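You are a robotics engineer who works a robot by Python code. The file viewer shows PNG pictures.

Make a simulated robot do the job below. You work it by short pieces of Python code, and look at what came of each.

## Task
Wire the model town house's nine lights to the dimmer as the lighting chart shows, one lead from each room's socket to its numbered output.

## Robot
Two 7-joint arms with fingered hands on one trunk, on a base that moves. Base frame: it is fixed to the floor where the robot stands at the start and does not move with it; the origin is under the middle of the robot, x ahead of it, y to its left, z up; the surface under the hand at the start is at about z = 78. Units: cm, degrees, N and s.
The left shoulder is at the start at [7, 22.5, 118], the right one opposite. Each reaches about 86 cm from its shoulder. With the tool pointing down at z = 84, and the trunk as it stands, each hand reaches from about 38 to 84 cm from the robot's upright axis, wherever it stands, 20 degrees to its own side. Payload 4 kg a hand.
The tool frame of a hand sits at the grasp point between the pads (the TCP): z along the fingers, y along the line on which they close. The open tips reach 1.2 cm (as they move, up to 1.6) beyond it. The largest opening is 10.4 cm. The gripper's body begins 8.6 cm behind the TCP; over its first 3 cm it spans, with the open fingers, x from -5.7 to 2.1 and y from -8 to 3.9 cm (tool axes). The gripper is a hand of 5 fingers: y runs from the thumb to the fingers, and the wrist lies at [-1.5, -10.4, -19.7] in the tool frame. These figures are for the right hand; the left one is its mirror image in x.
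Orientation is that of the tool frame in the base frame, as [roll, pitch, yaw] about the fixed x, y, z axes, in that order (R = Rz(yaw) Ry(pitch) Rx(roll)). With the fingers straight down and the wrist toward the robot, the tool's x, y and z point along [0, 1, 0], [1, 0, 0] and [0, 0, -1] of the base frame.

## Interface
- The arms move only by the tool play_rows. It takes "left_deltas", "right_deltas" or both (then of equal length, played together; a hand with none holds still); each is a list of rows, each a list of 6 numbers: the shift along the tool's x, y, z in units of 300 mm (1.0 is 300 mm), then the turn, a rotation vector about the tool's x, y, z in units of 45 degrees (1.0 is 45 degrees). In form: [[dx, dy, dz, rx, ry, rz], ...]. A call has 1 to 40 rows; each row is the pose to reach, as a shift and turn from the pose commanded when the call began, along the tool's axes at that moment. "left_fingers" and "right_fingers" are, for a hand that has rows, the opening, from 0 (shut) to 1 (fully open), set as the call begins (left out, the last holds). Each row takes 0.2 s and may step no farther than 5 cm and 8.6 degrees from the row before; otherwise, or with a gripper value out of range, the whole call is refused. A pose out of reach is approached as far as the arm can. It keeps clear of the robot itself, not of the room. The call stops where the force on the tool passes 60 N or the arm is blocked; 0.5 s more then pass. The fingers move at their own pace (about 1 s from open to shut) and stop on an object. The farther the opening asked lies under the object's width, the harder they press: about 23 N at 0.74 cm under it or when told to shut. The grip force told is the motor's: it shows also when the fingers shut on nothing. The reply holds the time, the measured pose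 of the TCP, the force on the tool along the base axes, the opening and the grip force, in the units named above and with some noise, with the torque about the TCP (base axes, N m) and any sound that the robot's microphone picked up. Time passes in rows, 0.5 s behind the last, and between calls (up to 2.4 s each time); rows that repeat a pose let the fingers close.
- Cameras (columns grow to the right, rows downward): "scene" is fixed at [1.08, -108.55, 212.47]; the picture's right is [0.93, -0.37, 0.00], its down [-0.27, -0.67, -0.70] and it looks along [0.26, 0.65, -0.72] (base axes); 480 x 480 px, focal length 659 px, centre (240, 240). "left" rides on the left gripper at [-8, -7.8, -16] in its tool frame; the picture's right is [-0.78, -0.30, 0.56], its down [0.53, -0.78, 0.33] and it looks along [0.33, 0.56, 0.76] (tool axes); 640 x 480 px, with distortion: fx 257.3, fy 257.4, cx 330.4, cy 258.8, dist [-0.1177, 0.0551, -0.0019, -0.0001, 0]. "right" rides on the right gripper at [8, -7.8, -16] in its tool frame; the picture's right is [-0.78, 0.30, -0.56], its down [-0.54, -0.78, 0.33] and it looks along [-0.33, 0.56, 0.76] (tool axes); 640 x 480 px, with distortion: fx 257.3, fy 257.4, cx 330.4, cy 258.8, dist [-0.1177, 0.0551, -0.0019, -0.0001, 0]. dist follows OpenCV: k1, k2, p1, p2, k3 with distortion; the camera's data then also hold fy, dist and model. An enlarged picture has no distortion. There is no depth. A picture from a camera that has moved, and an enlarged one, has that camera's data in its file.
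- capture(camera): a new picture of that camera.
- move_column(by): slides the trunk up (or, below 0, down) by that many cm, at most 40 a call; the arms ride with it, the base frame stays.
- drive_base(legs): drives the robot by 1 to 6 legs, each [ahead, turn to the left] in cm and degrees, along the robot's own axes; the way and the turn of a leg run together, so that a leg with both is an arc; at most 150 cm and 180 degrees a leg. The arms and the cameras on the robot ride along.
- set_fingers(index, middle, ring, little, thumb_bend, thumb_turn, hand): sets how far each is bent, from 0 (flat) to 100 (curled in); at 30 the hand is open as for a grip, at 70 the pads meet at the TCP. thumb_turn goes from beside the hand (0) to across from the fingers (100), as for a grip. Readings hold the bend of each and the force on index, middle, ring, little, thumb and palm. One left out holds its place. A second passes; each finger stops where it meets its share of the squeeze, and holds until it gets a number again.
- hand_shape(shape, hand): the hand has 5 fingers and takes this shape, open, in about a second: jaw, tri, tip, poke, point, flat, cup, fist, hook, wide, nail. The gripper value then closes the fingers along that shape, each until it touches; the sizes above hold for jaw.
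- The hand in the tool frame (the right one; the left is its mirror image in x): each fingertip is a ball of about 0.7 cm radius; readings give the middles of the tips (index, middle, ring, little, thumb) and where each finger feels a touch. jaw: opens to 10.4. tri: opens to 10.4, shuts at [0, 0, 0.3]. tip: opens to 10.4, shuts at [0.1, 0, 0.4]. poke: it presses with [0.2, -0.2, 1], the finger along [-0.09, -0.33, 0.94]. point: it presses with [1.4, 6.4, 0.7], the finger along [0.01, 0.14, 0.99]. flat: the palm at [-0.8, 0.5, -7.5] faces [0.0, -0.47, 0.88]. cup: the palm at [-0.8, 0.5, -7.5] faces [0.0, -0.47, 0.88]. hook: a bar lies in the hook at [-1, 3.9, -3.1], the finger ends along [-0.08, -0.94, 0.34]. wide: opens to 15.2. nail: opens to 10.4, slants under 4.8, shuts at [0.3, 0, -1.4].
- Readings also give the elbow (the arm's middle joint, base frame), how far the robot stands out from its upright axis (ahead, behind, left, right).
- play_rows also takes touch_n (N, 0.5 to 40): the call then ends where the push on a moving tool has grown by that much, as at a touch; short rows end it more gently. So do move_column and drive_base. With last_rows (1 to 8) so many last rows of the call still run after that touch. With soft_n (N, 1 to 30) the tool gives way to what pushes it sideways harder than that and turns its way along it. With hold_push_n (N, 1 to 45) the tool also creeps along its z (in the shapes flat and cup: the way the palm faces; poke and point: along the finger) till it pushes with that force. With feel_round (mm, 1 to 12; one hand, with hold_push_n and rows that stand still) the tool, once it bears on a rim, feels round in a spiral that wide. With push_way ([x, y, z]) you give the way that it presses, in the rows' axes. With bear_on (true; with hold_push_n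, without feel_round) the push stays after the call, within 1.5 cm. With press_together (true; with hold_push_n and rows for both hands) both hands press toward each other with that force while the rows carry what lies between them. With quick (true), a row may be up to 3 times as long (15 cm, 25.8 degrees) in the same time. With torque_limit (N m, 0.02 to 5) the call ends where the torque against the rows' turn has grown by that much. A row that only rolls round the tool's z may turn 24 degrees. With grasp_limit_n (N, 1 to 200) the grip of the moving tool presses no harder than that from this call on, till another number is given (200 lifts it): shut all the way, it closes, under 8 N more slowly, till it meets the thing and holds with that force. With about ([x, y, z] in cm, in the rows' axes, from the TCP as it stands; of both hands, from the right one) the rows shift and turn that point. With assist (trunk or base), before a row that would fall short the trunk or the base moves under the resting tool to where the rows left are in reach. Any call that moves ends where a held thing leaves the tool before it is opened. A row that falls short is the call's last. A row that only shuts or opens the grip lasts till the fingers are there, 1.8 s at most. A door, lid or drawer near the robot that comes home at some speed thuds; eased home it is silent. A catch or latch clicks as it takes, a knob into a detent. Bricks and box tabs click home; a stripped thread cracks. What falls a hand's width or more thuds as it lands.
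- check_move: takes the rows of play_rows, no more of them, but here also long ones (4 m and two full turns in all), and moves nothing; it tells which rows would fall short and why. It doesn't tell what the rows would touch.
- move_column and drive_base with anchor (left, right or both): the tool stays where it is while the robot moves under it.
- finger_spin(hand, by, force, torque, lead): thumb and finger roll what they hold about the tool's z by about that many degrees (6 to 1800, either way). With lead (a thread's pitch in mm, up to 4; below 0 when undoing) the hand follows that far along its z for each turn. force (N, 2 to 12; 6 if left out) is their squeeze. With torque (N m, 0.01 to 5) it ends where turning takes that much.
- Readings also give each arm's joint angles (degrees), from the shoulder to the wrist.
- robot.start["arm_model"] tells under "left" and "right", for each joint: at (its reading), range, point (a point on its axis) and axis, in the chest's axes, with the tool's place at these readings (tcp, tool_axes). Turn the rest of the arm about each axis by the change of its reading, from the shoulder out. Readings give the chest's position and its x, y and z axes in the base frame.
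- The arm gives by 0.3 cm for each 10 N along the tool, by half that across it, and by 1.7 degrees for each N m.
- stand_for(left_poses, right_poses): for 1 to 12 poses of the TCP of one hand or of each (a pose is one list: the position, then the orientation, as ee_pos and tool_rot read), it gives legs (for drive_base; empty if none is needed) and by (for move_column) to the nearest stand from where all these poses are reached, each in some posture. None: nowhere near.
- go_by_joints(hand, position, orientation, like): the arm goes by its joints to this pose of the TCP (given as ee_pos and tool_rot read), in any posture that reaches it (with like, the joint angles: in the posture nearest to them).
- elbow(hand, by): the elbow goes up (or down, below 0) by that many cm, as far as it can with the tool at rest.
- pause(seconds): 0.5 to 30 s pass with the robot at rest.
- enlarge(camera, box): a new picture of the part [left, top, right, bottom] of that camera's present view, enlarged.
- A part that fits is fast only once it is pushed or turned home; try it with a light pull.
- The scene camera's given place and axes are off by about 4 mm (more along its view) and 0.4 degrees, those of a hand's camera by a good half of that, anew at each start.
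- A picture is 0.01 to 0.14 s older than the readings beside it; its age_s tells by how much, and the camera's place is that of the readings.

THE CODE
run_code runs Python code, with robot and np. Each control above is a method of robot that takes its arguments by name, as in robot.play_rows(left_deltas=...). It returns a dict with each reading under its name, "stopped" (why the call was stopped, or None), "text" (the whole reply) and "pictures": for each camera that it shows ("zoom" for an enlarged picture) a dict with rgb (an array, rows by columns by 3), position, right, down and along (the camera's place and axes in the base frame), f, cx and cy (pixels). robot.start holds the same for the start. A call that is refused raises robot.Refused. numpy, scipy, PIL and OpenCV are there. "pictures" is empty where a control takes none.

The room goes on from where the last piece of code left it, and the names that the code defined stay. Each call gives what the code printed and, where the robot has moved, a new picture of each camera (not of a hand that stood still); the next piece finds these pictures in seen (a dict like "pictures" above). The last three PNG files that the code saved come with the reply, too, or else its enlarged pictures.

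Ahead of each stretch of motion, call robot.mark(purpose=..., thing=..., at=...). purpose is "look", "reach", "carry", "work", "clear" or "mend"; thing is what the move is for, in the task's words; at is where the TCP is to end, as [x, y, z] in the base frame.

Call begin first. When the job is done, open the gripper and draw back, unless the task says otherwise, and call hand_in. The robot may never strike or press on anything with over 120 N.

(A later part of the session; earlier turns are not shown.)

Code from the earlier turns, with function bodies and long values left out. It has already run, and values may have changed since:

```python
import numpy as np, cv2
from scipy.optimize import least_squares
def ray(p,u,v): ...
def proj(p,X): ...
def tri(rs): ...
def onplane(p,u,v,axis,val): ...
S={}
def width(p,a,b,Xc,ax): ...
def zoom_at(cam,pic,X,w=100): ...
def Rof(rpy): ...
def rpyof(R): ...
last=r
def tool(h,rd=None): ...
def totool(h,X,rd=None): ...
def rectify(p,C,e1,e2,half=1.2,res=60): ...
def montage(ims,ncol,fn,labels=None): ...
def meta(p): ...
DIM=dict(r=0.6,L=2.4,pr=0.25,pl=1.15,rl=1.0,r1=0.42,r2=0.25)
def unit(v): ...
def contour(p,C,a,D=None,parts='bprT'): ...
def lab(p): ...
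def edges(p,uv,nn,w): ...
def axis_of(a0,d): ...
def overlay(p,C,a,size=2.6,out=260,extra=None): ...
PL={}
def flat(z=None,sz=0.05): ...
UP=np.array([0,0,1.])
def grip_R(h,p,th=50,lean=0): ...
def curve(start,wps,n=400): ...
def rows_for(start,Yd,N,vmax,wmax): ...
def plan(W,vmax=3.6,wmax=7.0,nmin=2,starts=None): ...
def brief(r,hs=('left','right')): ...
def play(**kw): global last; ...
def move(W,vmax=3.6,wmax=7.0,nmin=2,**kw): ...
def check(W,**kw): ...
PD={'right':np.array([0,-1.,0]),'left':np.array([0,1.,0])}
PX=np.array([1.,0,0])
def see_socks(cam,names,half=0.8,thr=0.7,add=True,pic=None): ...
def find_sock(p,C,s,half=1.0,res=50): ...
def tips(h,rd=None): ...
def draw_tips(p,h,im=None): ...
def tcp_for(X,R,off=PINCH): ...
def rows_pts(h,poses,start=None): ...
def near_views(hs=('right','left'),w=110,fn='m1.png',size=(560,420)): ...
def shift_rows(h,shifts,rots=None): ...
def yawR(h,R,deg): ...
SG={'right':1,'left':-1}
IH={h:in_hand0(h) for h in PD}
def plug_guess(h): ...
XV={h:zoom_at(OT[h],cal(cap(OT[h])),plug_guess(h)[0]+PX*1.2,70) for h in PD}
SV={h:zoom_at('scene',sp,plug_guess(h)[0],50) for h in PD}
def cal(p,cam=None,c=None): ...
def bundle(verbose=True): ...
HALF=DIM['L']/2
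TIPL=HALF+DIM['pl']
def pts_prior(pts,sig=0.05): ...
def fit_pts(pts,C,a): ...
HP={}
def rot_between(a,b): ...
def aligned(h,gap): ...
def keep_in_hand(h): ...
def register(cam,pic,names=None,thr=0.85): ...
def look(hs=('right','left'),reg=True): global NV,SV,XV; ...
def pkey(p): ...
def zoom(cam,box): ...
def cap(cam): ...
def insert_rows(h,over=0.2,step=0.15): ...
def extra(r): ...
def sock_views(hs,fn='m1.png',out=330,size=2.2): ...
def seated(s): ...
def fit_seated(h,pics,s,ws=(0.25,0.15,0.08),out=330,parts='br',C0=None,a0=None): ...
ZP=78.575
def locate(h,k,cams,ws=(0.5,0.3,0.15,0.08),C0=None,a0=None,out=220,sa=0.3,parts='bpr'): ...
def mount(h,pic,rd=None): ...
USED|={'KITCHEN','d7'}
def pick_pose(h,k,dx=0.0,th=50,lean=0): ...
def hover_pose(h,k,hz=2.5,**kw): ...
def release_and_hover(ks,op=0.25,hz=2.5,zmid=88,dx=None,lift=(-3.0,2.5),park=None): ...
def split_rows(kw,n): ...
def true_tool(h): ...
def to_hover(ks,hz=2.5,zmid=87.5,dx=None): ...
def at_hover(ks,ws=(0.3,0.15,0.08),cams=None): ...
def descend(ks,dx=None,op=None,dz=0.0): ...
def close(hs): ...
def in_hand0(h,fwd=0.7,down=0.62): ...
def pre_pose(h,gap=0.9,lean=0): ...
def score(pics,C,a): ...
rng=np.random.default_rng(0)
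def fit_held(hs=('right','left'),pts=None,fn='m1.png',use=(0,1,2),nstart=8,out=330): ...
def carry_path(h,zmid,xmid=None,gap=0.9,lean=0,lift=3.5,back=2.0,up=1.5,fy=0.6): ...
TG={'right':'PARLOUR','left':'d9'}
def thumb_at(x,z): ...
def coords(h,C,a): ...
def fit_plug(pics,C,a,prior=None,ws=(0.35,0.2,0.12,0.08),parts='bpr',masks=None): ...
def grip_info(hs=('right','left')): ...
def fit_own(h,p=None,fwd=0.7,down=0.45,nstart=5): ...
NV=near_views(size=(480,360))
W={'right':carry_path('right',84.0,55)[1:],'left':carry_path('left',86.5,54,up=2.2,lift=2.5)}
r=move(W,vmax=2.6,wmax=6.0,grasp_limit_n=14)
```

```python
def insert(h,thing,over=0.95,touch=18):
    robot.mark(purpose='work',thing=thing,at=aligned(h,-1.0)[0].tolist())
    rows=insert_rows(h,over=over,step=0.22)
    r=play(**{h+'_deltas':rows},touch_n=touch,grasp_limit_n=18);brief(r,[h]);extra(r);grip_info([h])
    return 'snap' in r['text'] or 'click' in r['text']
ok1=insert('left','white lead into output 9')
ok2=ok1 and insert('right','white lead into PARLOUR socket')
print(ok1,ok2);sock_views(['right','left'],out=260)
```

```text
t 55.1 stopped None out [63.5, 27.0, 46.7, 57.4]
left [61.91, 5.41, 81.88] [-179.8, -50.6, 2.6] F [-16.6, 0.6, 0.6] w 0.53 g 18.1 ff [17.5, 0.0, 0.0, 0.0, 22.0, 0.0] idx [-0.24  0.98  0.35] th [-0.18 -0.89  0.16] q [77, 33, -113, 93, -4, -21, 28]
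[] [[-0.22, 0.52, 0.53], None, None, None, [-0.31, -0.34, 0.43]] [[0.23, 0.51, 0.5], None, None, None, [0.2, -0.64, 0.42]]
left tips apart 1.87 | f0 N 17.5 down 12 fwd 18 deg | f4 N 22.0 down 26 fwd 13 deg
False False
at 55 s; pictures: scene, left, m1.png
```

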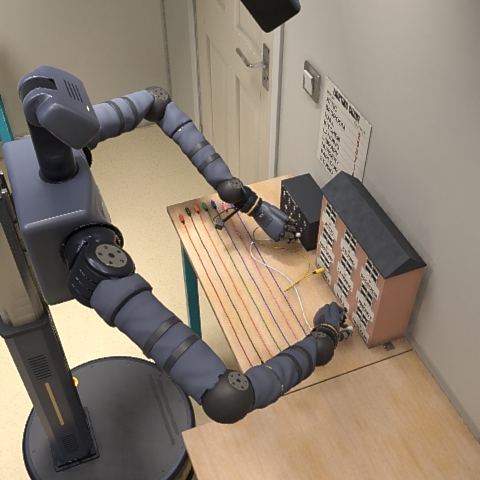

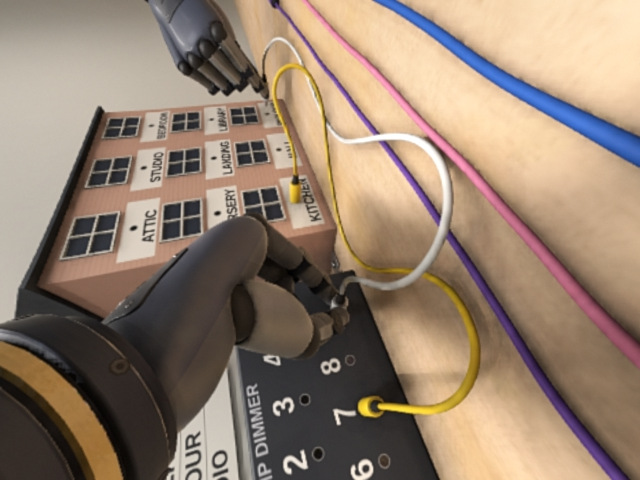

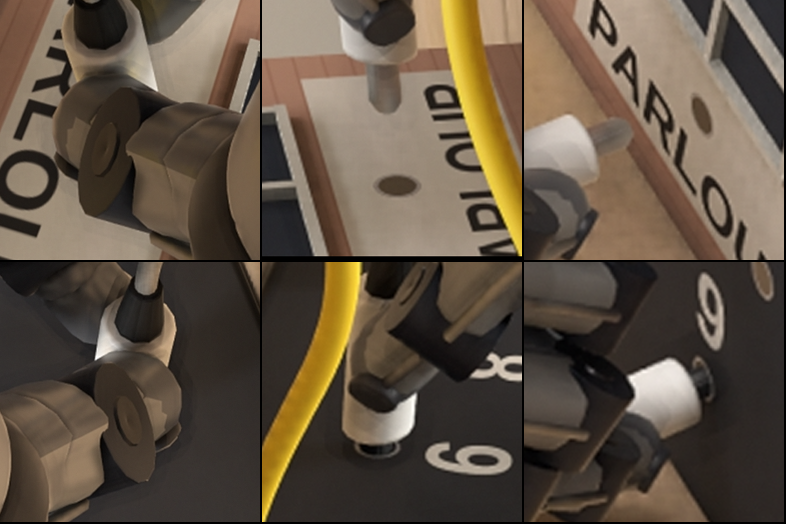

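```python
look(['left']);fit_held(['left'],nstart=10);print(true_tool('left')[0],HP['left'][0],S['d9'])
```

```text
reg right ['d4', 'd5', 'ATTIC', 'STUDIO', 'NURSERY', 'HALL'] [ 0.08 -0.05  0.1   0.01  0.1  -0.02] max res 0.6
reg left ['d2', 'd3', 'd6', 'd8', 'ATTIC', 'STUDIO', 'BEDROOM', 'NURSERY', 'LANDING', 'LIBRARY', 'HALL', 'PARLOUR'] [ 0.08 -0.    0.04  0.01 -0.05 -0.05] max res 0.5
left a [1.   0.06 0.04] q 0.91 tip-socket [ 0.57 -0.12  0.02] in hand [0.01 0.1  0.93] [ 0.67 -0.01  0.75] scores [30.0, 29.8, 21.3, 20.4, 17.8]
[61.99  5.63 81.68] [62.72  5.57 81.1 ] [64.32  5.83 81.18]
at 55 s; pictures: m1.png
```

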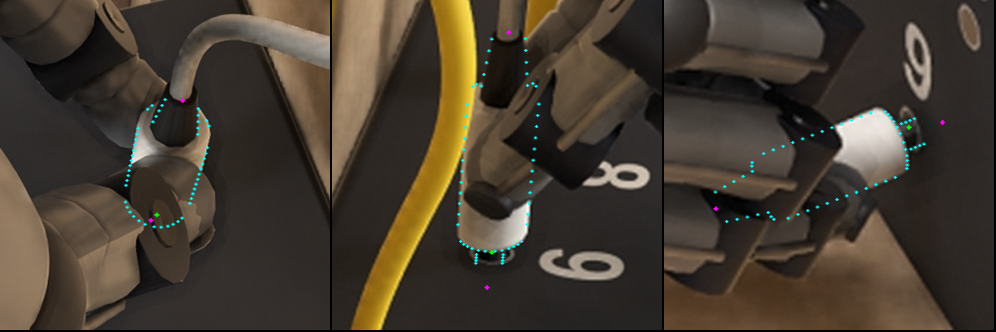

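```python
robot.mark(purpose='work',thing='white lead into output 9',at=[62.4,5.85,81.7])
r=play(left_deltas=shift_rows('left',[[-0.15,0.1,0.02],[-0.15,0.22,0.04],[-0.05,0.3,0.05],[0.1,0.3,0.05],[0.2,0.3,0.05]],[[0,0,-0.7],[0,0,-1.4],[0,0,-2],[0,0,-2],[0,0,-2]]));brief(r,['left']);extra(r);grip_info(['left'])
look(['left']);fit_held(['left'],nstart=6)
```

```text
t 56.3 stopped None out [63.6, 27.0, 47.1, 57.4]
left [62.14, 5.68, 81.87] [-179.8, -50.7, 0.3] F [-16.7, 0.2, 2.1] w 0.57 g 17.9 ff [17.3, 0.0, 0.0, 0.0, 18.7, 0.0] idx [-0.07  0.92  0.34] th [-0.36 -0.78  0.27] q [77, 34, -113, 92, -4, -18, 27]
[] [[-0.35, 0.6, 0.54], None, None, None, [-0.36, -0.33, 0.31]] [[0.19, 0.48, 0.47], None, None, None, [0.19, -0.69, 0.39]]
left tips apart 1.70 | f0 N 17.3 down 47 fwd -5 deg | f4 N 18.7 down 3 fwd 4 deg
reg right ['d4', 'd5', 'ATTIC', 'STUDIO', 'NURSERY', 'HALL'] [ 0.09 -0.04  0.09  0.02  0.1  -0.02] max res 0.5
reg left ['d2', 'd3', 'd6', 'd8', 'ATTIC', 'STUDIO', 'BEDROOM', 'NURSERY', 'LANDING', 'LIBRARY', 'HALL', 'PARLOUR'] [ 0.07  0.12  0.09  0.    0.02 -0.03] max res 0.7
left a [1.   0.05 0.05] q 0.90 tip-socket [ 0.6  -0.1   0.03] in hand [-0.21  0.17  0.92] [ 0.67 -0.04  0.74] scores [31.4, 30.8, 29.2, 18.1, 16.8]
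at 56 s; pictures: scene, m1.png
```

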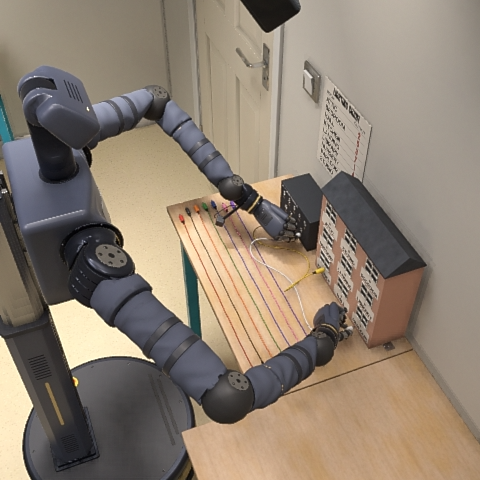

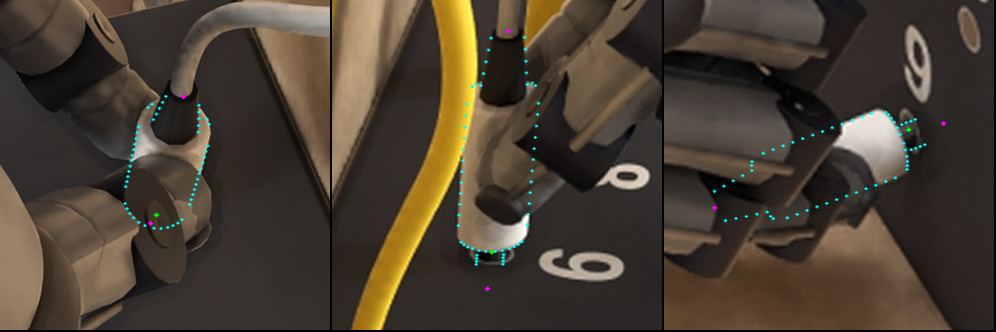

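```python
robot.mark(purpose='mend',thing='white lead into output 9',at=[61.6,5.85,81.6])
r=play(left_deltas=shift_rows('left',[[-0.25,0,-0.04],[-0.55,0.02,-0.08],[-0.85,0.05,-0.12],[-1.05,0.08,-0.15],[-1.1,0.08,-0.15]]),grasp_limit_n=10);brief(r,['left']);extra(r);grip_info(['left'])
look(['left']);fit_held(['left'],nstart=6);print(coords('left',*HP['left']),true_tool('left')[0])
```

```text
t 57.8 stopped None out [63.7, 27.0, 47.3, 57.4]
left [62.17, 5.87, 82.05] [-179.7, -51.4, 0.6] F [0.3, -2.9, 3.0] w 0.31 g 4.5 ff [3.9, 0.0, 0.0, 0.0, 2.9, 0.0] idx [-0.19  0.66  0.4 ] th [ 0.28 -0.4   0.13] q [76, 34, -112, 93, -5, -19, 27]
[] [[-0.28, 0.35, 0.62], None, None, None, [-0.15, -0.12, 0.52]] [[0.28, 0.49, 0.57], None, None, None, [0.2, -0.71, 0.41]]
left tips apart 1.06 | f0 N 3.9 down 34 fwd 20 deg | f4 N 2.9 down 64 fwd 5 deg
reg right ['d4', 'd5', 'ATTIC', 'STUDIO', 'NURSERY', 'HALL'] [-0.03 -0.    0.13 -0.04  0.04 -0.02] max res 0.6
reg left ['d2', 'd3', 'd6', 'd8', 'ATTIC', 'STUDIO', 'BEDROOM', 'NURSERY', 'LANDING', 'LIBRARY', 'HALL', 'PARLOUR'] [ 0.01  0.03 -0.03  0.04 -0.06  0.01] max res 0.5
left a [1.   0.04 0.06] q 0.83 tip-socket [ 0.58  0.15 -0.07] in hand [-0.32  0.11  0.98] [ 0.67 -0.02  0.75] scores [24.4, 24.0, 23.8, 21.8, 17.9]
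fwd 0.55 side 0.11 down 0.88 yaw -1.2 pitch -1.7 [62.16  6.   81.86]
at 58 s; pictures: scene, m1.png
```

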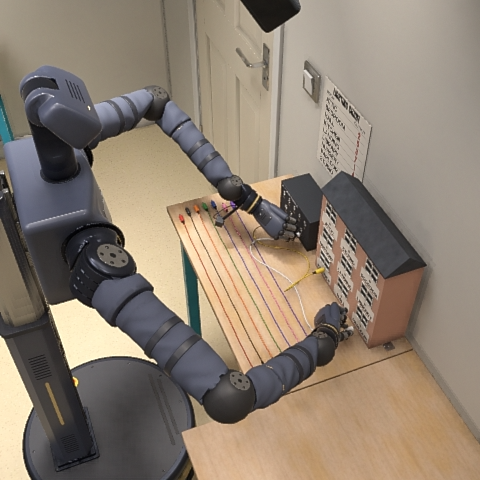

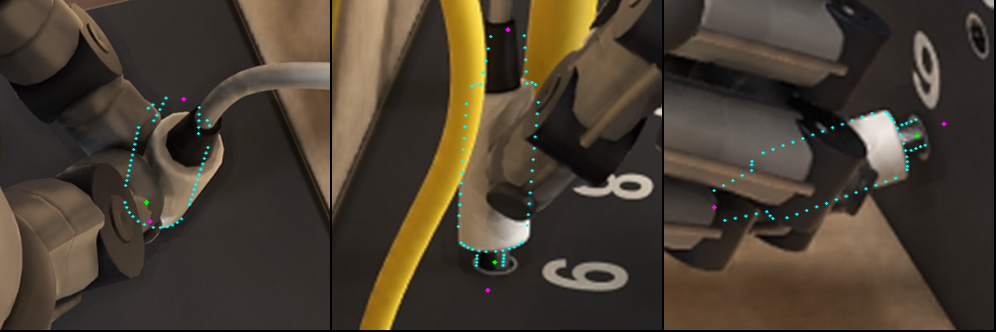

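```python
r=play(left_deltas=shift_rows('left',[[0,-0.1,0.05],[0,-0.15,0.05]]),left_fingers=0.2);brief(r,['left']);extra(r)
look(['left'])
C,a,im=fit_seated('left',[cal(NV['left']),cal(XV['left']),cal(SV['left'])],'d9',C0=S['d9']-[1.62,0,0.1],a0=unit([1,0,0.06]),parts='bpr');montage(im,3,'m1.png');HP['left']=(C,a);print(coords('left',C,a),true_tool('left')[0])
```

```text
t 58.7 stopped None out [63.6, 27.0, 47.3, 57.4]
left [62.02, 5.98, 81.68] [-179.6, -51.1, 0.8] F [0.1, 0.3, -0.5] w 2.41 g 0.1 ff [0.1, 0.1, 0.0, 0.1, 0.0, 0.0] idx [-0.1   1.81  0.42] th [-0.1  -1.92  0.26] q [76, 34, -112, 93, -5, -19, 27]
[] None [[0.24, 0.51, 0.52], None, None, None, [0.19, -0.74, 0.46]]
reg right ['d4', 'd5', 'ATTIC', 'STUDIO', 'NURSERY', 'HALL'] [-0.03  0.01  0.13 -0.03  0.04 -0.02] max res 0.6
reg left ['d2', 'd3', 'd6', 'd8', 'ATTIC', 'STUDIO', 'BEDROOM', 'NURSERY', 'LANDING', 'LIBRARY', 'HALL', 'PARLOUR'] [ 0.08  0.01  0.08  0.04 -0.01 -0.02] max res 0.6
d9 front-socket [-0.41  0.03 -0.08] axis [ 1.   -0.06  0.07] q 0.91
fwd 0.60 side 0.18 down 0.62 yaw 4.3 pitch -2.7 [62.12  6.09 81.63]
at 59 s; pictures: scene, left, m1.png
```

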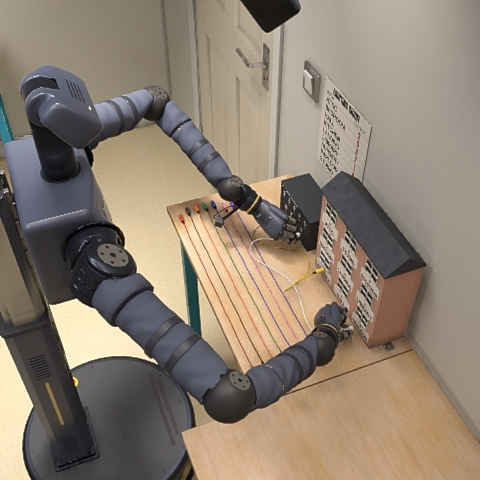

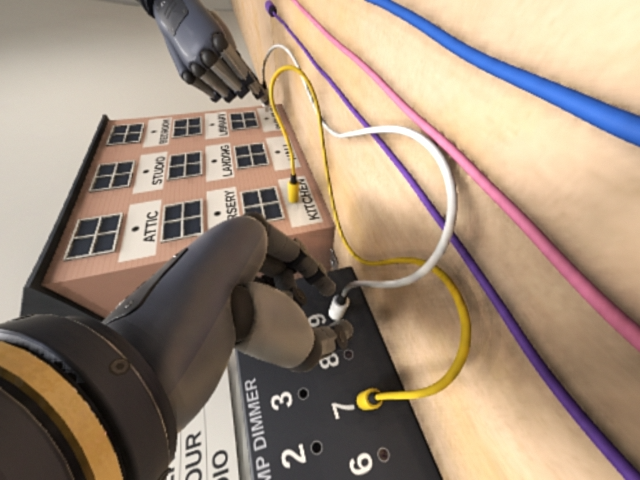

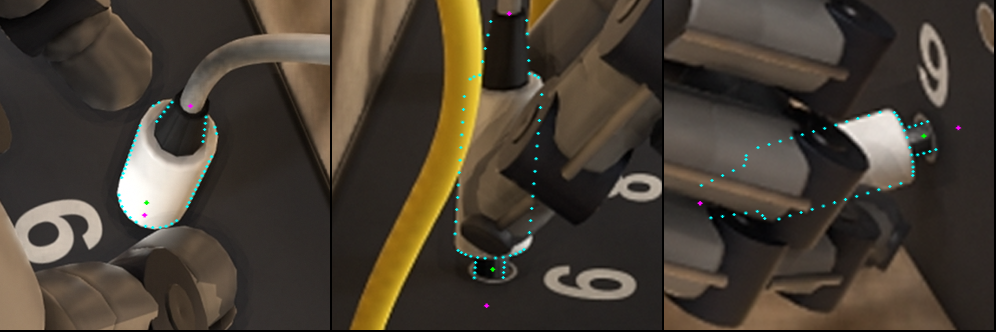

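```python
def regrip_pose(h,C,fwd=0.95,down=0.2):
    R=grip_R(h,PX);return np.array(C)-fwd*PX+down*UP,R
Cm=HP['left'][0]*0.5+0.5*np.array([HP['left'][0][0],*S['d9'][1:]])
r=play(**plan({'left':[regrip_pose('left',Cm)]},vmax=0.3,nmin=3,starts={'left':true_tool('left')}))
r=play(left_deltas=[[0]*6],left_fingers=0,grasp_limit_n=24);brief(r,['left']);extra(r);grip_info(['left'])
look(['left'])
C,a,im=fit_seated('left',[cal(NV['left']),cal(XV['left']),cal(SV['left'])],'d9',C0=S['d9']-[1.6,0,0.05],a0=PX,parts='bpr');montage(im,3,'m1.png');HP['left']=(C,a);print(coords('left',C,a),true_tool('left')[0])
```

```text
t 61.3 stopped None out [63.4, 27.0, 47.4, 57.4]
left [61.83, 5.74, 81.33] [179.5, -49.9, 0.6] F [0.5, 0.1, 0.1] w 0.97 g 23.0 ff [19.8, 0.1, 0.0, 0.0, 19.7, 0.0] idx [-0.06  0.92  0.25] th [-0.03 -1.12  0.1 ] q [76, 34, -113, 93, -4, -17, 27]
[] [[-0.04, 0.49, 0.33], None, None, None, [-0.08, -0.65, 0.28]] [[0.19, 0.43, 0.47], None, None, None, [0.2, -0.7, 0.43]]
left tips apart 2.04 | f0 N 19.8 down 5 fwd 10 deg | f4 N 19.7 down 18 fwd 13 deg
reg right ['d4', 'd5', 'ATTIC', 'STUDIO', 'NURSERY', 'HALL'] [-0.03  0.    0.13 -0.04  0.04 -0.02] max res 0.6
reg left ['d2', 'd3', 'd6', 'd8', 'ATTIC', 'STUDIO', 'BEDROOM', 'NURSERY', 'LANDING', 'LIBRARY', 'HALL', 'PARLOUR'] [ 0.1   0.03  0.07  0.03  0.07 -0.  ] max res 0.6
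d9 front-socket [-0.42 -0.03 -0.05] axis [ 0.99 -0.09  0.06] q 0.84
fwd 0.87 side 0.02 down 0.23 yaw 5.2 pitch -3.4 [61.86  5.91 81.3 ]
at 61 s; pictures: scene, left, m1.png
```

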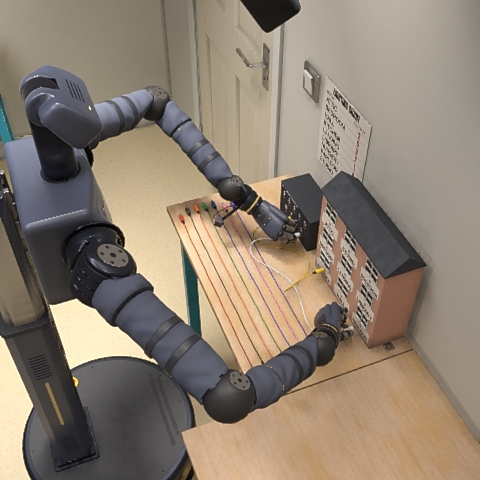

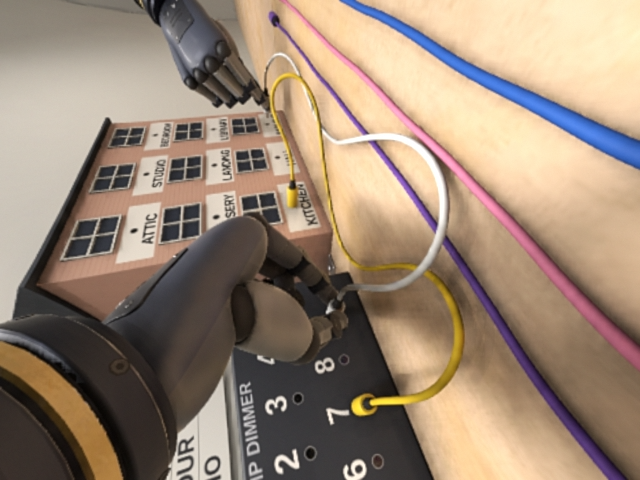

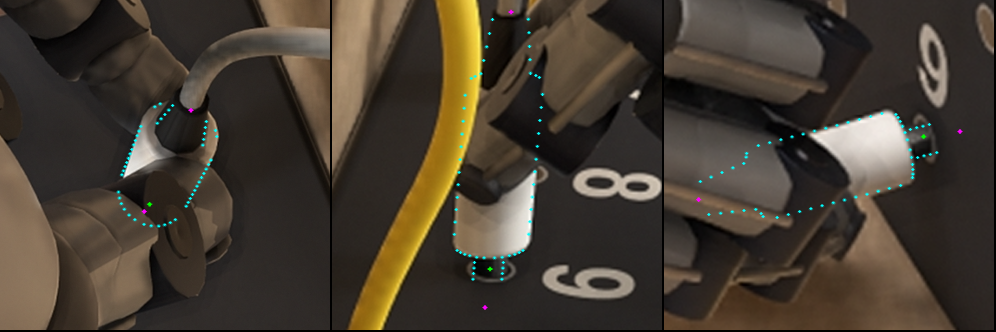

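```python
robot.mark(purpose='work',thing='white lead into output 9',at=[62.3,5.85,81.35])
xs=np.arange(0.2,1.85,0.2)
r=play(left_deltas=shift_rows('left',[[x,-0.05+0.08*x,0.08-0.05*x] for x in xs],[[0,1.5*min(x/0.6,1),2.5*min(x/0.6,1)] for x in xs]),touch_n=25);brief(r,['left']);extra(r);grip_info(['left'])
look(['left'])
C,a,im=fit_seated('left',[cal(NV['left']),cal(XV['left']),cal(SV['left'])],'d9',C0=S['d9']-[1.4,0,0.0],a0=PX,parts='br',ws=(0.35,0.2,0.1));montage(im,3,'m1.png');print(coords('left',C,a),true_tool('left')[0])
```

```text
t 63.6 stopped None out [63.7, 27.0, 46.3, 57.4]
left [62.28, 5.59, 81.45] [179.6, -47.8, 2.3] F [-20.7, 2.6, 3.7] w 1.05 g 22.4 ff [20.6, 0.1, 0.0, 0.0, 26.9, 0.0] idx [-0.17  0.82  0.28] th [-0.41 -1.06  0.25] q [79, 32, -115, 91, 1, -17, 28]
[] [[-0.18, 0.44, 0.34], None, None, None, [-0.33, -0.75, 0.29]] [[0.16, 0.48, 0.55], None, None, None, [0.15, -0.71, 0.45]]
left tips apart 1.88 | f0 N 20.6 down 7 fwd 6 deg | f4 N 26.9 down -7 fwd 15 deg
reg right ['d4', 'd5', 'ATTIC', 'STUDIO', 'NURSERY', 'HALL'] [ 0.11  0.05  0.03  0.    0.06 -0.  ] max res 0.4
reg left ['d2', 'd3', 'd6', 'd8', 'ATTIC', 'STUDIO', 'BEDROOM', 'NURSERY', 'LANDING', 'LIBRARY', 'HALL', 'PARLOUR'] [ 0.01  0.01 -0.01  0.03 -0.04 -0.06] max res 0.7
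d9 front-socket [-0.32 -0.04 -0.2 ] axis [ 1.   -0.03 -0.06] q 0.62
fwd 0.55 side -0.19 down 0.28 yaw 3.7 pitch 1.5 [62.29  5.62 81.36]
at 64 s; pictures: scene, left, m1.png
```

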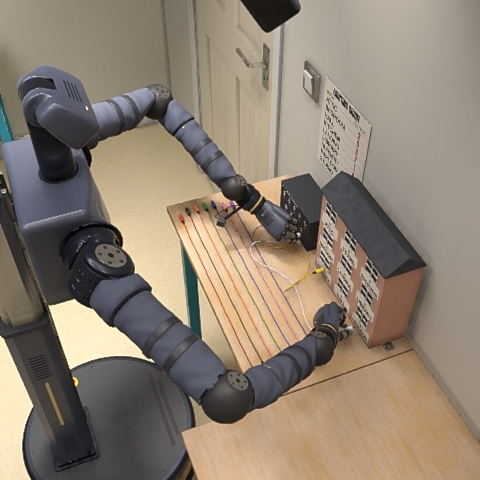

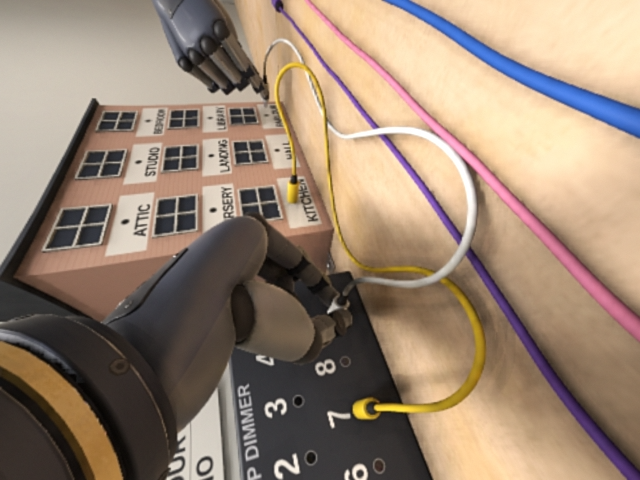

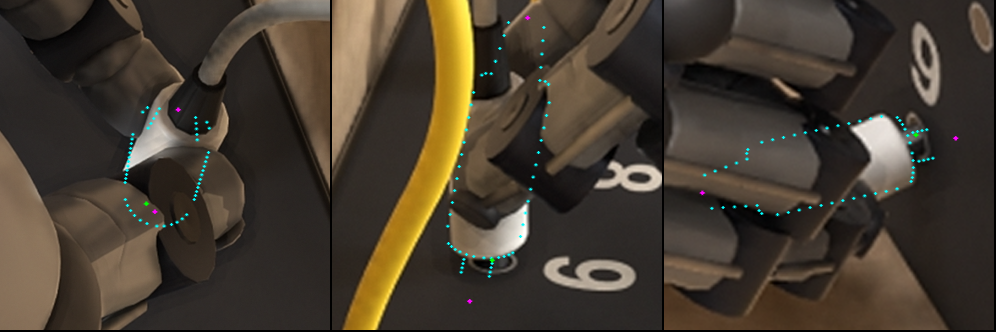

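```python
r=play(left_deltas=shift_rows('left',[[0,0.07*i,0.1*i] for i in range(1,7)]));brief(r,['left']);extra(r);grip_info(['left'])
look(['left'])
def fit_seated(h,pics,s,ws=(0.25,0.15,0.08),out=330,parts='br',C0=None,a0=None,nstart=1):
    if C0 is None: C0,a0=seated(s)
    res=[]
    for i in range(nstart):
        as_=axis_of(a0,rng.normal(size=2)*0.08*(i>0));Cs=C0+a0*TIPL-as_*TIPL+PX*rng.normal()*0.15*(i>0)
        C,a,q=fit_plug(pics,Cs,as_,prior=lambda C,a:list(((C+a*TIPL)-S[s])[1:]/0.1)+[(C[0]-C0[0])/0.3],ws=ws,parts=parts)
        res.append((score(pics,C,a),C,a,q))
    res.sort(key=lambda t:-t[0]);_,C,a,q=res[0]
    print(s,'front-socket',C+a*HALF-S[s],'axis',a,'q %.2f'%q)
    return C,a,[overlay(p,C,a,size=2.6,out=out,extra=[S[s]]) for p in pics]
C,a,im=fit_seated('left',[cal(NV['left']),cal(XV['left']),cal(SV['left'])],'d9',C0=S['d9']-[1.35,0,0.0],a0=PX,nstart=10);montage(im,3,'m1.png');print(coords('left',C,a),true_tool('left')[0])
```

```text
t 65.0 stopped None out [64.1, 27.0, 46.5, 57.4]
left [62.78, 5.69, 82.03] [179.6, -47.8, 2.2] F [-12.8, -3.1, -1.0] w 1.05 g 22.8 ff [21.1, 0.0, 0.1, 0.0, 20.2, 0.0] idx [-0.17  0.82  0.28] th [-0.5  -1.04  0.22] q [80, 32, -115, 91, 1, -17, 28]
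['heard: snap'] [[-0.11, 0.43, 0.37], None, None, None, [-0.54, -0.57, 0.2]] [[0.2, 0.52, 0.52], None, None, None, [0.2, -0.71, 0.44]]
left tips apart 1.86 | f0 N 21.1 down 2 fwd 15 deg | f4 N 20.2 down 2 fwd -5 deg
reg right ['d5', 'ATTIC', 'STUDIO', 'NURSERY', 'HALL'] [-0.01  0.05  0.09 -0.02  0.01 -0.06] max res 0.7
reg left ['d2', 'd3', 'd6', 'd8', 'ATTIC', 'STUDIO', 'BEDROOM', 'NURSERY', 'LANDING', 'LIBRARY', 'HALL', 'PARLOUR'] [ 0.01  0.12  0.04  0.06 -0.02 -0.08] max res 0.6
d9 front-socket [ 0.03 -0.04 -0.01] axis [ 1.    0.01 -0.02] q 0.97
fwd 0.42 side 0.04 down 0.65 yaw 1.5 pitch -0.8 [62.78  5.81 81.86]
at 65 s; pictures: scene, left, m1.png
```

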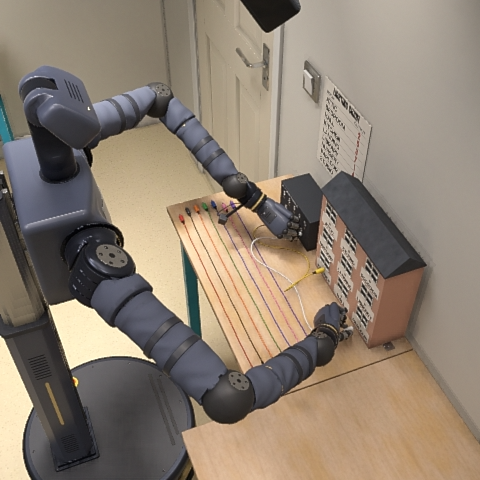

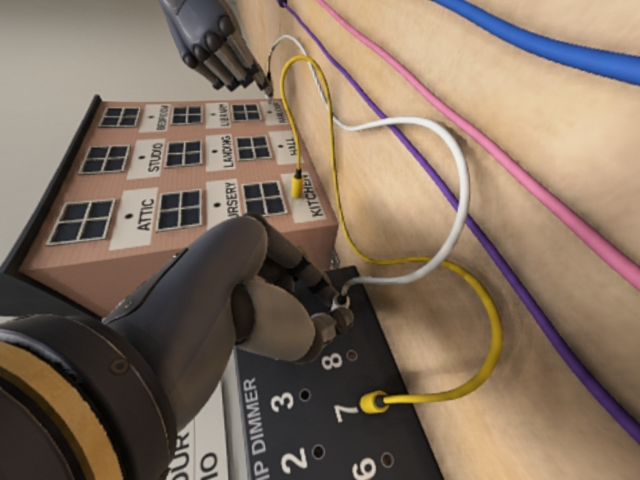

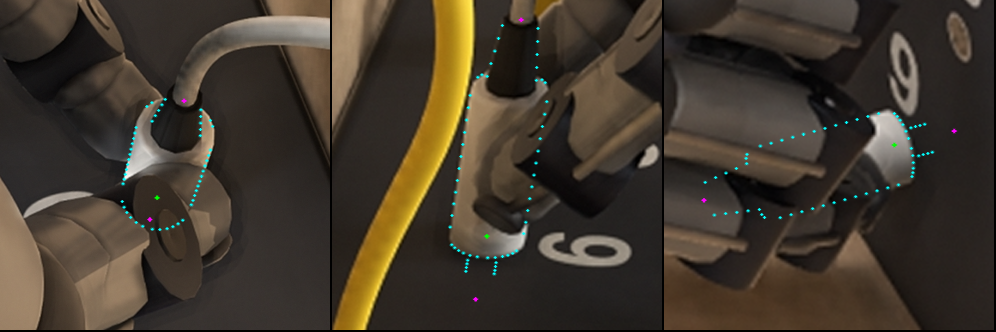

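```python
USED|={'d9'}
CMD={}
def insert_poses(h,over=0.95,step=0.22,ky=0.28,kz=0.12):
    C,a=HP[h];gap=S[TG[h]][0]-(C+a*TIPL)[0];g1=max(min(gap-0.1,0.25),0.12)
    rows=plan({h:[aligned(h,g1)]},vmax=0.6,wmax=2.5,nmin=2)[h+'_deltas']
    n=int(np.ceil((g1+DIM['pl']+over)/step));ps=[]
    for g in np.linspace(g1,-DIM['pl']-over,n+1)[1:]:
        p,R=aligned(h,g);ov=max(-g-0.59,0);ps.append((p+ov*np.array([0,-SG[h]*ky,kz]),R))
    return rows+rows_pts(h,ps),ps[-1][0]-tool(h)[0]
def insert(h,thing,touch=22,**kw):
    robot.mark(purpose='work',thing=thing,at=aligned(h,-1.0)[0].tolist())
    rows,d=insert_poses(h,**kw);CMD[h]=true_tool(h)[0]+d
    r=play(**{h+'_deltas':rows},touch_n=touch,grasp_limit_n=20);brief(r,[h]);extra(r);grip_info([h])
    return 'snap' in r['text']
def check_seat(hs,depth=1.0,out=260,nstart=6,fn='m1.png'):
    look(hs);ims=[]
    for h in hs:
        C,a,im=fit_seated(h,[cal(NV[h]),cal(XV[h]),cal(SV[h])],TG[h],C0=S[TG[h]]-PX*(TIPL-depth),a0=PX,nstart=nstart,out=out);ims+=im;HP[h]=(C,a)
        print('  ',coords(h,C,a),'cmd-true',CMD.get(h,np.nan)-true_tool(h)[0])
    montage(ims,3,fn)
look(['right']);fit_held(['right'],nstart=6,fn='m2.png')
if np.abs((HP['right'][0]+HP['right'][1]*TIPL-S['PARLOUR'])-[-1.04,0.14,-0.07]).max()<0.2:
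    ok=insert('right','white lead into PARLOUR socket');print(ok)
    check_seat(['right'],1.0 if ok else 0.6)
```

```text
reg right ['d5', 'ATTIC', 'STUDIO', 'NURSERY', 'HALL'] [-0.01  0.06  0.09  0.    0.01 -0.06] max res 0.7
reg left ['d2', 'd3', 'd6', 'd8', 'ATTIC', 'STUDIO', 'BEDROOM', 'NURSERY', 'LANDING', 'LIBRARY', 'HALL', 'PARLOUR'] [ 0.01  0.12  0.04  0.06 -0.02 -0.07] max res 0.7
right a [1.   0.04 0.04] q 0.95 tip-socket [-1.14  0.13 -0.04] in hand [ 0.1  -0.14  0.69] [-0.66  0.01  0.75] scores [30.6, 30.6, 30.5, 30.5, 30.5]
t 68.2 stopped None out [64.5, 27.0, 46.5, 56.4]
right [63.01, -28.6, 82.09] [179.8, 48.8, 179.8] F [-12.9, 2.9, -1.3] w 0.47 g 19.8 ff [21.1, 0.0, 0.1, 0.0, 19.6, 0.0] idx [0.17 0.8  0.4 ] th [ 0.26 -0.99  0.19] q [67, 59, -96, 83, -30, 16, 40]
['heard: snap'] [[-0.27, 0.47, 0.39], None, None, None, [-0.62, -0.41, 0.35]] [[0.14, 0.47, 0.47], None, None, None, [0.3, -0.62, 0.29]]
right tips apart 1.79 | f0 N 21.1 down 4 fwd 12 deg | f4 N 19.6 down 14 fwd 8 deg
True
reg right ['d5', 'ATTIC', 'STUDIO', 'NURSERY', 'HALL'] [ 0.13 -0.01  0.02 -0.01  0.09  0.01] max res 0.3
reg left ['d2', 'd3', 'd6', 'd8', 'ATTIC', 'STUDIO', 'BEDROOM', 'NURSERY', 'LANDING', 'LIBRARY', 'HALL'] [ 0.09  0.1   0.04  0.04 -0.   -0.04] max res 0.7
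PARLOUR front-socket [ 0.02  0.01 -0.01] axis [ 1.   -0.01 -0.01] q 0.84
   fwd 0.16 side -0.06 down 0.69 yaw -0.5 pitch -0.6 cmd-true [ 0.62 -0.31  0.  ]
at 68 s; pictures: scene, right, m2.png, m1.png
```

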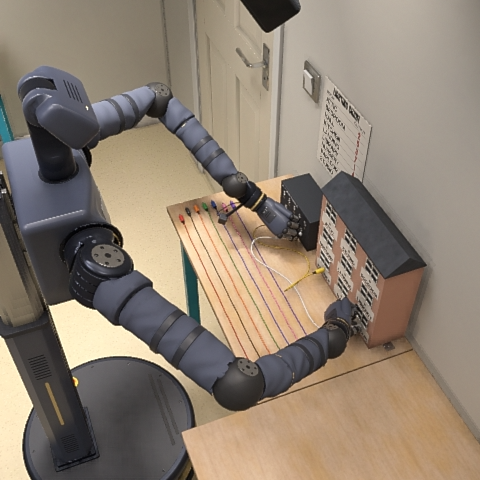

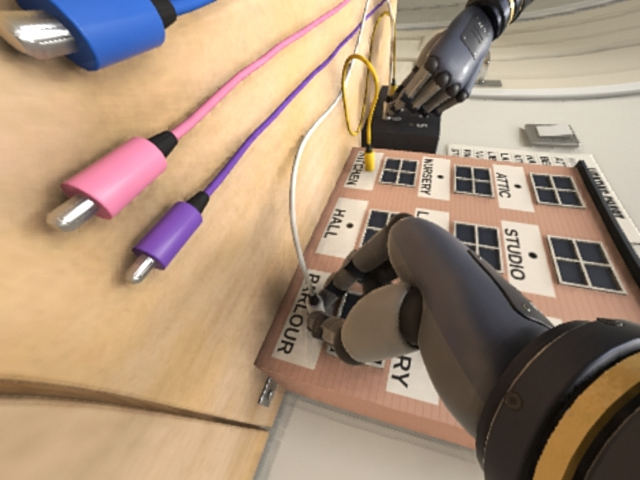

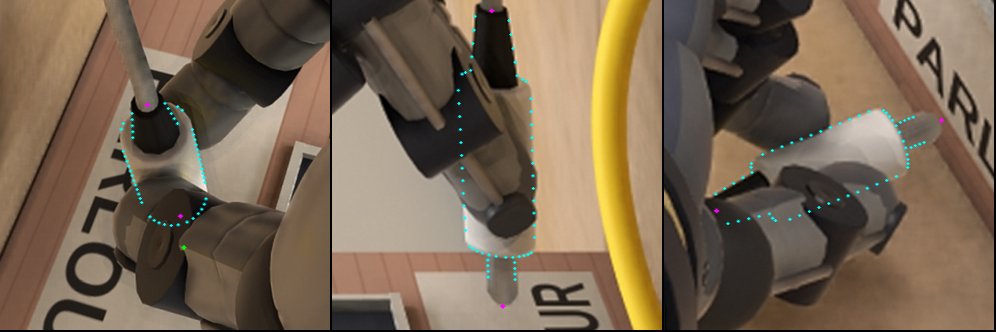

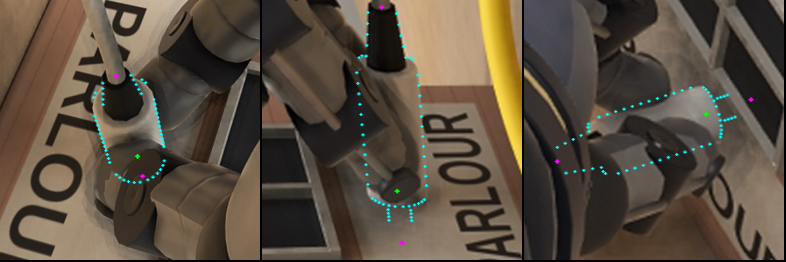

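```python
USED|={'PARLOUR'};DWN=0.35;FWD=0.75
CMD['left']=true_tool('left')[0]+np.array([0.85,0.55,0.02])
def let_go(hs,thing,op=0.21,back=(-2.4,0,2.3)):
    d={h:true_tool(h)[0]-CMD[h] for h in hs}
    robot.mark(purpose='work',thing=thing+', light pull',at=tool(hs[0])[0].tolist())
    r=play(**{h+'_deltas':shift_rows(h,[0.5*d[h]+[0,0,-0.05],d[h]+[-0.3,0,-0.15],d[h]+[-0.45,0,-0.2]]) for h in hs})
    print('pull',{h:(r[h+'_wrist_force'],r[h+'_ee_pos']) for h in hs},[l for l in r['text'].split('\n') if 'heard' in l or 'stopped' in l])
    robot.mark(purpose='clear',thing=thing,at=(tool(hs[0])[0]+back).tolist())
    kw={}
    for h in hs:
        kw[h+'_deltas']=shift_rows(h,[np.array(back)*f for f in (0,0.04,0.3,0.7,1.0)]);kw[h+'_fingers']=op
    r=play(**kw);brief(r,hs);extra(r)
let_go(['right','left'],'white lead')
check_seat(['right','left'],nstart=2,out=220,fn='m2.png')
```

```text
pull {'right': ([1.3, 0.4, 0.0], [62.83, -28.52, 82.08]), 'left': ([0.2, -0.3, 2.3], [62.45, 5.68, 82.08])} ['stopped in row 3 (left hand): the held thing left the tool; the commanded pose is now the measured one']
t 72.1 stopped None out [61.9, 27.0, 48.0, 58.4]
right [60.31, -28.6, 84.42] [-179.9, 49.2, 179.6] F [0.4, 0.6, -0.2] w 2.37 g 0.0 ff [0.1, 0.0, 0.0, 0.1, 0.0, 0.0] idx [0.02 1.91 0.36] th [-0.03 -1.93  0.28] q [73, 65, -102, 93, -33, 12, 44]
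left [59.9, 5.81, 84.19] [179.9, -48.3, 2.6] F [0.8, 0.1, -0.2] w 2.12 g 0.2 ff [0.1, 0.0, 0.0, 0.0, 0.0, 0.0] idx [-0.03  1.79  0.43] th [ 0.   -1.9   0.27] q [82, 36, -116, 100, 3, -23, 26]
[] None None
reg right ['d2', 'd3', 'd4', 'd5', 'ATTIC', 'NURSERY', 'HALL'] [ 0.03  0.15 -0.02 -0.05  0.01  0.01] max res 0.6
reg left ['d2', 'd3', 'd5', 'd6', 'd8', 'ATTIC', 'STUDIO', 'BEDROOM', 'LANDING', 'LIBRARY', 'HALL'] [-0.03  0.02  0.01  0.01 -0.    0.02] max res 0.6
PARLOUR front-socket [ 0.02 -0.01 -0.02] axis [ 1.   -0.01  0.02] q 0.94
   fwd 2.86 side 0.01 down 2.90 yaw 0.1 pitch -1.8 cmd-true [ 3.3  -0.25 -2.21]
d9 front-socket [-0.    0.   -0.04] axis [ 1.   -0.01  0.07] q 1.00
   fwd 3.24 side 0.16 down 2.99 yaw 3.0 pitch -5.7 cmd-true [ 3.67  0.57 -2.14]
at 72 s; pictures: scene, right, left, m2.png
```

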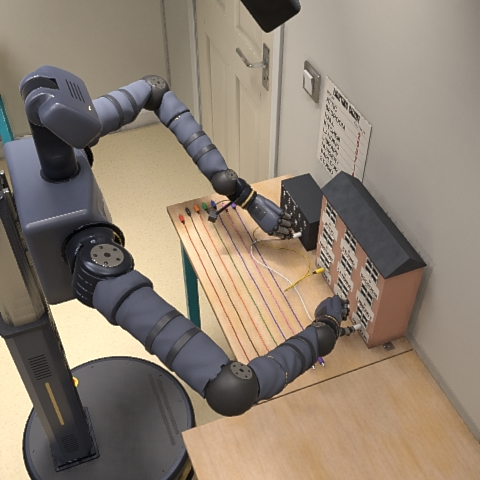

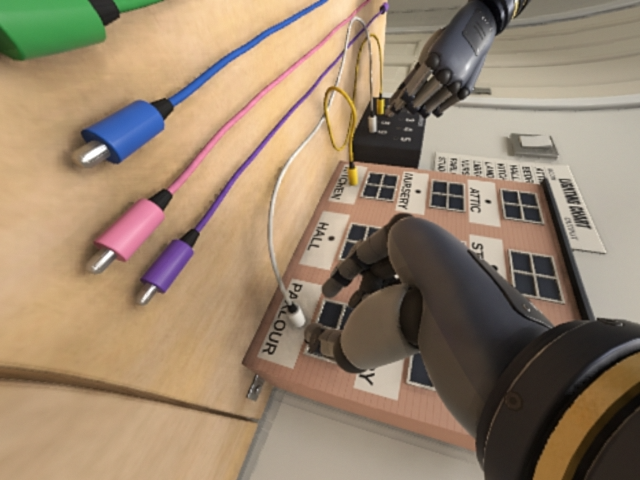

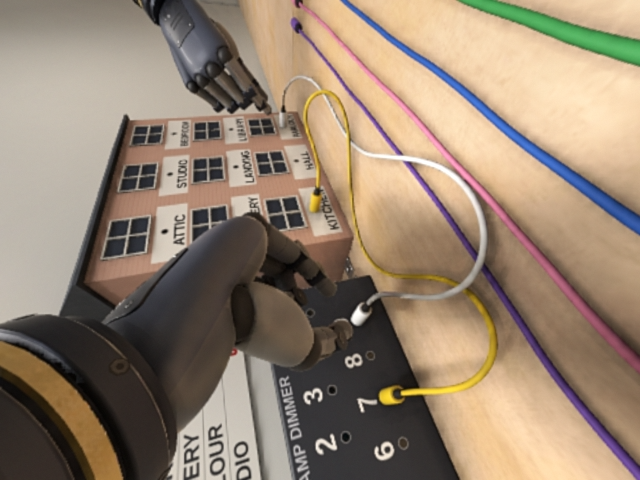

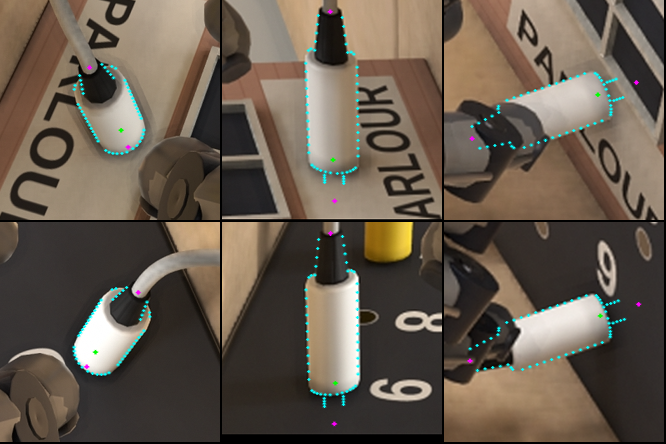

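```python
def let_go(hs,thing,op=0.21,back=(-2.4,0,2.3)):
    d={h:true_tool(h)[0]-CMD[h] for h in hs}
    robot.mark(purpose='clear',thing=thing,at=(tool(hs[0])[0]+back).tolist())
    kw={}
    for h in hs:
        kw[h+'_deltas']=shift_rows(h,[d[h]+np.array(back)*f for f in (0,0.03,0.3,0.7,1.0)]);kw[h+'_fingers']=op
    r=play(**kw);brief(r,hs);extra(r)
ims=locate('right','purple',['right','left'],ws=(0.3,0.15,0.08))
ks={'right':'purple','left':'purple'};DX={'right':0.35,'left':0.35}
W=to_hover(ks,dx=DX);W['right'][0]=(np.array([54.5,-30.3,85.5]),W['right'][0][1])
robot.mark(purpose='reach',thing='purple lead',at=pick_pose('right','purple')[0].tolist())
r=move(W,vmax=3.4);brief(r);extra(r)
at_hover(ks)
```

```text
right purple [ 51.85 -32.15  78.57] [-0.01 -1.   -0.  ] moved [-0.19  0.03 -0.  ] q 0.96
t 75.7 stopped None out [56.9, 27.0, 46.2, 50.1]
left [52.53, 25.71, 81.61] [179.9, -49.8, 89.7] F [-0.4, 0.1, -0.2] w 2.12 g 0.1 ff [0.1, 0.0, 0.0, 0.1, 0.0, 0.0] idx [-0.03  1.79  0.43] th [ 0.   -1.9   0.27] q [66, 34, -102, 103, 14, -104, 60]
right [52.34, -31.29, 81.37] [179.9, 50.1, 89.5] F [0.0, 0.2, 0.0] w 2.37 g 0.0 ff [0.0, 0.0, 0.0, 0.0, 0.0, 0.0] idx [0.03 1.83 0.38] th [-0.03 -1.93  0.28] q [72, 41, -110, 105, 17, -98, 64]
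[] None None
reg right ['BEDROOM', 'LANDING', 'LIBRARY', 'HALL'] [-0.15 -0.06 -0.04  0.   -0.02 -0.02] max res 0.3
right purple [ 51.85 -32.18  78.57] [-0.01 -1.   -0.  ] moved [-0.   -0.03 -0.  ] q 0.95
   true-read [-0.01 -0.06 -0.15] to go [-0.48 -0.08 -2.3 ]
reg left ['d1', 'd2', 'd6'] [ 0.03  0.18  0.09 -0.06  0.02 -0.01] max res 0.2
left purple [51.87 26.59 78.58] [ 0.  1. -0.] moved [-0.15  0.03  0.  ] q 0.98
   true-read [-0.01  0.16 -0.11] to go [-0.65 -0.03 -2.57]
at 76 s; pictures: scene, right, left, m1.png
```

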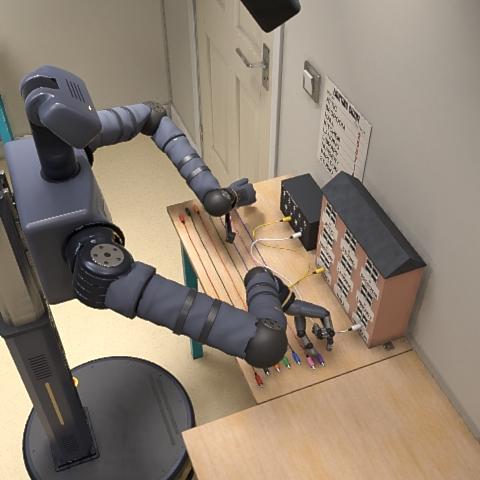

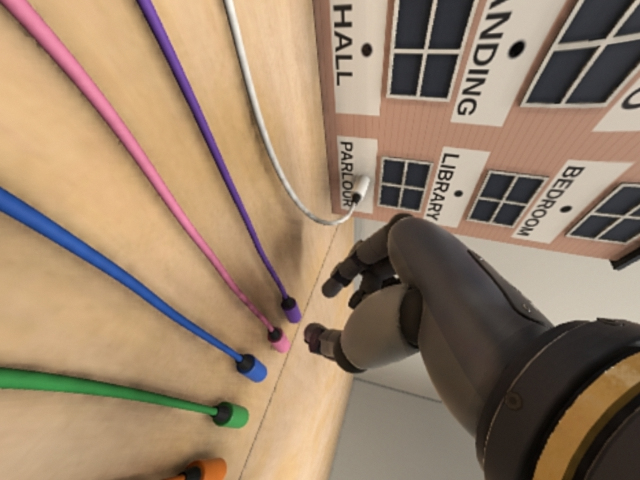

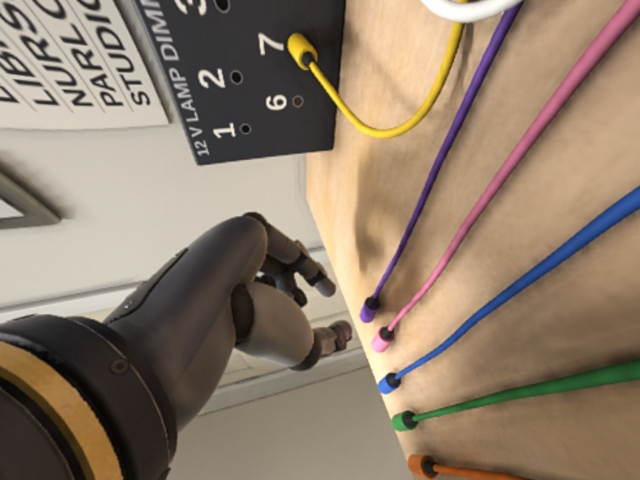

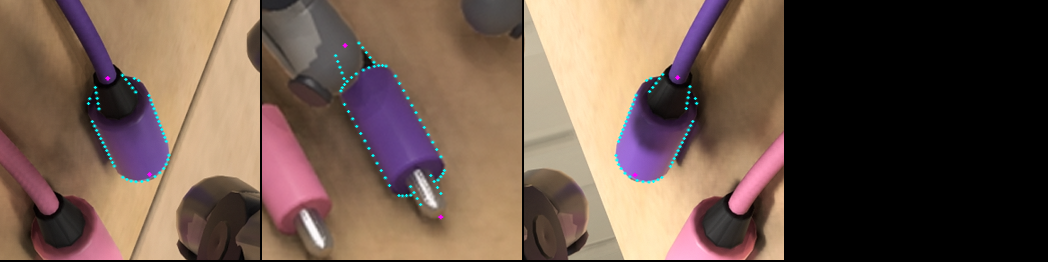

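```python
def thumb_dx(h,k,nb):
    ft=np.array(last[h+'_fingertips']);sp=PL[h,k][0][0]-PL[h,nb][0][0] if nb else 9
    tx=min(max(sp-1.35,1.15),-ft[4,1])   # thumb ball centre this far from the plug axis
    return -ft[4,1]-tx
DX={h:thumb_dx(h,'purple','pink') for h in PD};print(DX)
r=descend(ks,dx=DX)
for h in PD: register(h,cap(h));print(true_tool(h)[0])
NV=near_views(size=(400,300))
```

```text
{'right': np.float64(0.7728362085889617), 'left': np.float64(0.7126835720189959)}
t 77.9 stopped None out [57.2, 27.0, 45.4, 49.4]
right [52.74, -31.24, 79.1] [179.6, 50.1, 89.4] F [-0.5, 1.2, 0.9] w 2.37 g 0.0 ff [0.0, 0.0, 0.0, 0.0, 0.8, 0.1] idx [0.03 1.83 0.38] th [-0.16 -1.88  0.4 ] q [71, 39, -112, 101, 16, -95, 66]
left [52.75, 25.71, 79.04] [179.8, -50.3, 90.1] F [0.8, -0.8, 3.5] w 2.12 g 0.0 ff [1.5, 0.1, 0.1, 0.0, 0.7, 0.1] idx [-0.03  1.79  0.43] th [ 0.   -1.9   0.27] q [64, 32, -104, 99, 13, -102, 62]
[] [[-0.31, 1.99, 1.28], None, None, None, [-0.31, -2.23, 1.19]] [None, None, None, None, [0.27, -2.07, 1.28]]
reg right ['BEDROOM', 'LANDING', 'LIBRARY', 'HALL'] [ 0.05  0.04 -0.   -0.01  0.01  0.02] max res 0.2
[ 52.66 -31.36  78.95]
reg left ['d1', 'd2', 'd6'] [ 0.04 -0.04 -0.03  0.02  0.02 -0.  ] max res 0.2
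[52.51 25.77 78.92]
at 78 s; pictures: scene, right, left, m1.png
```

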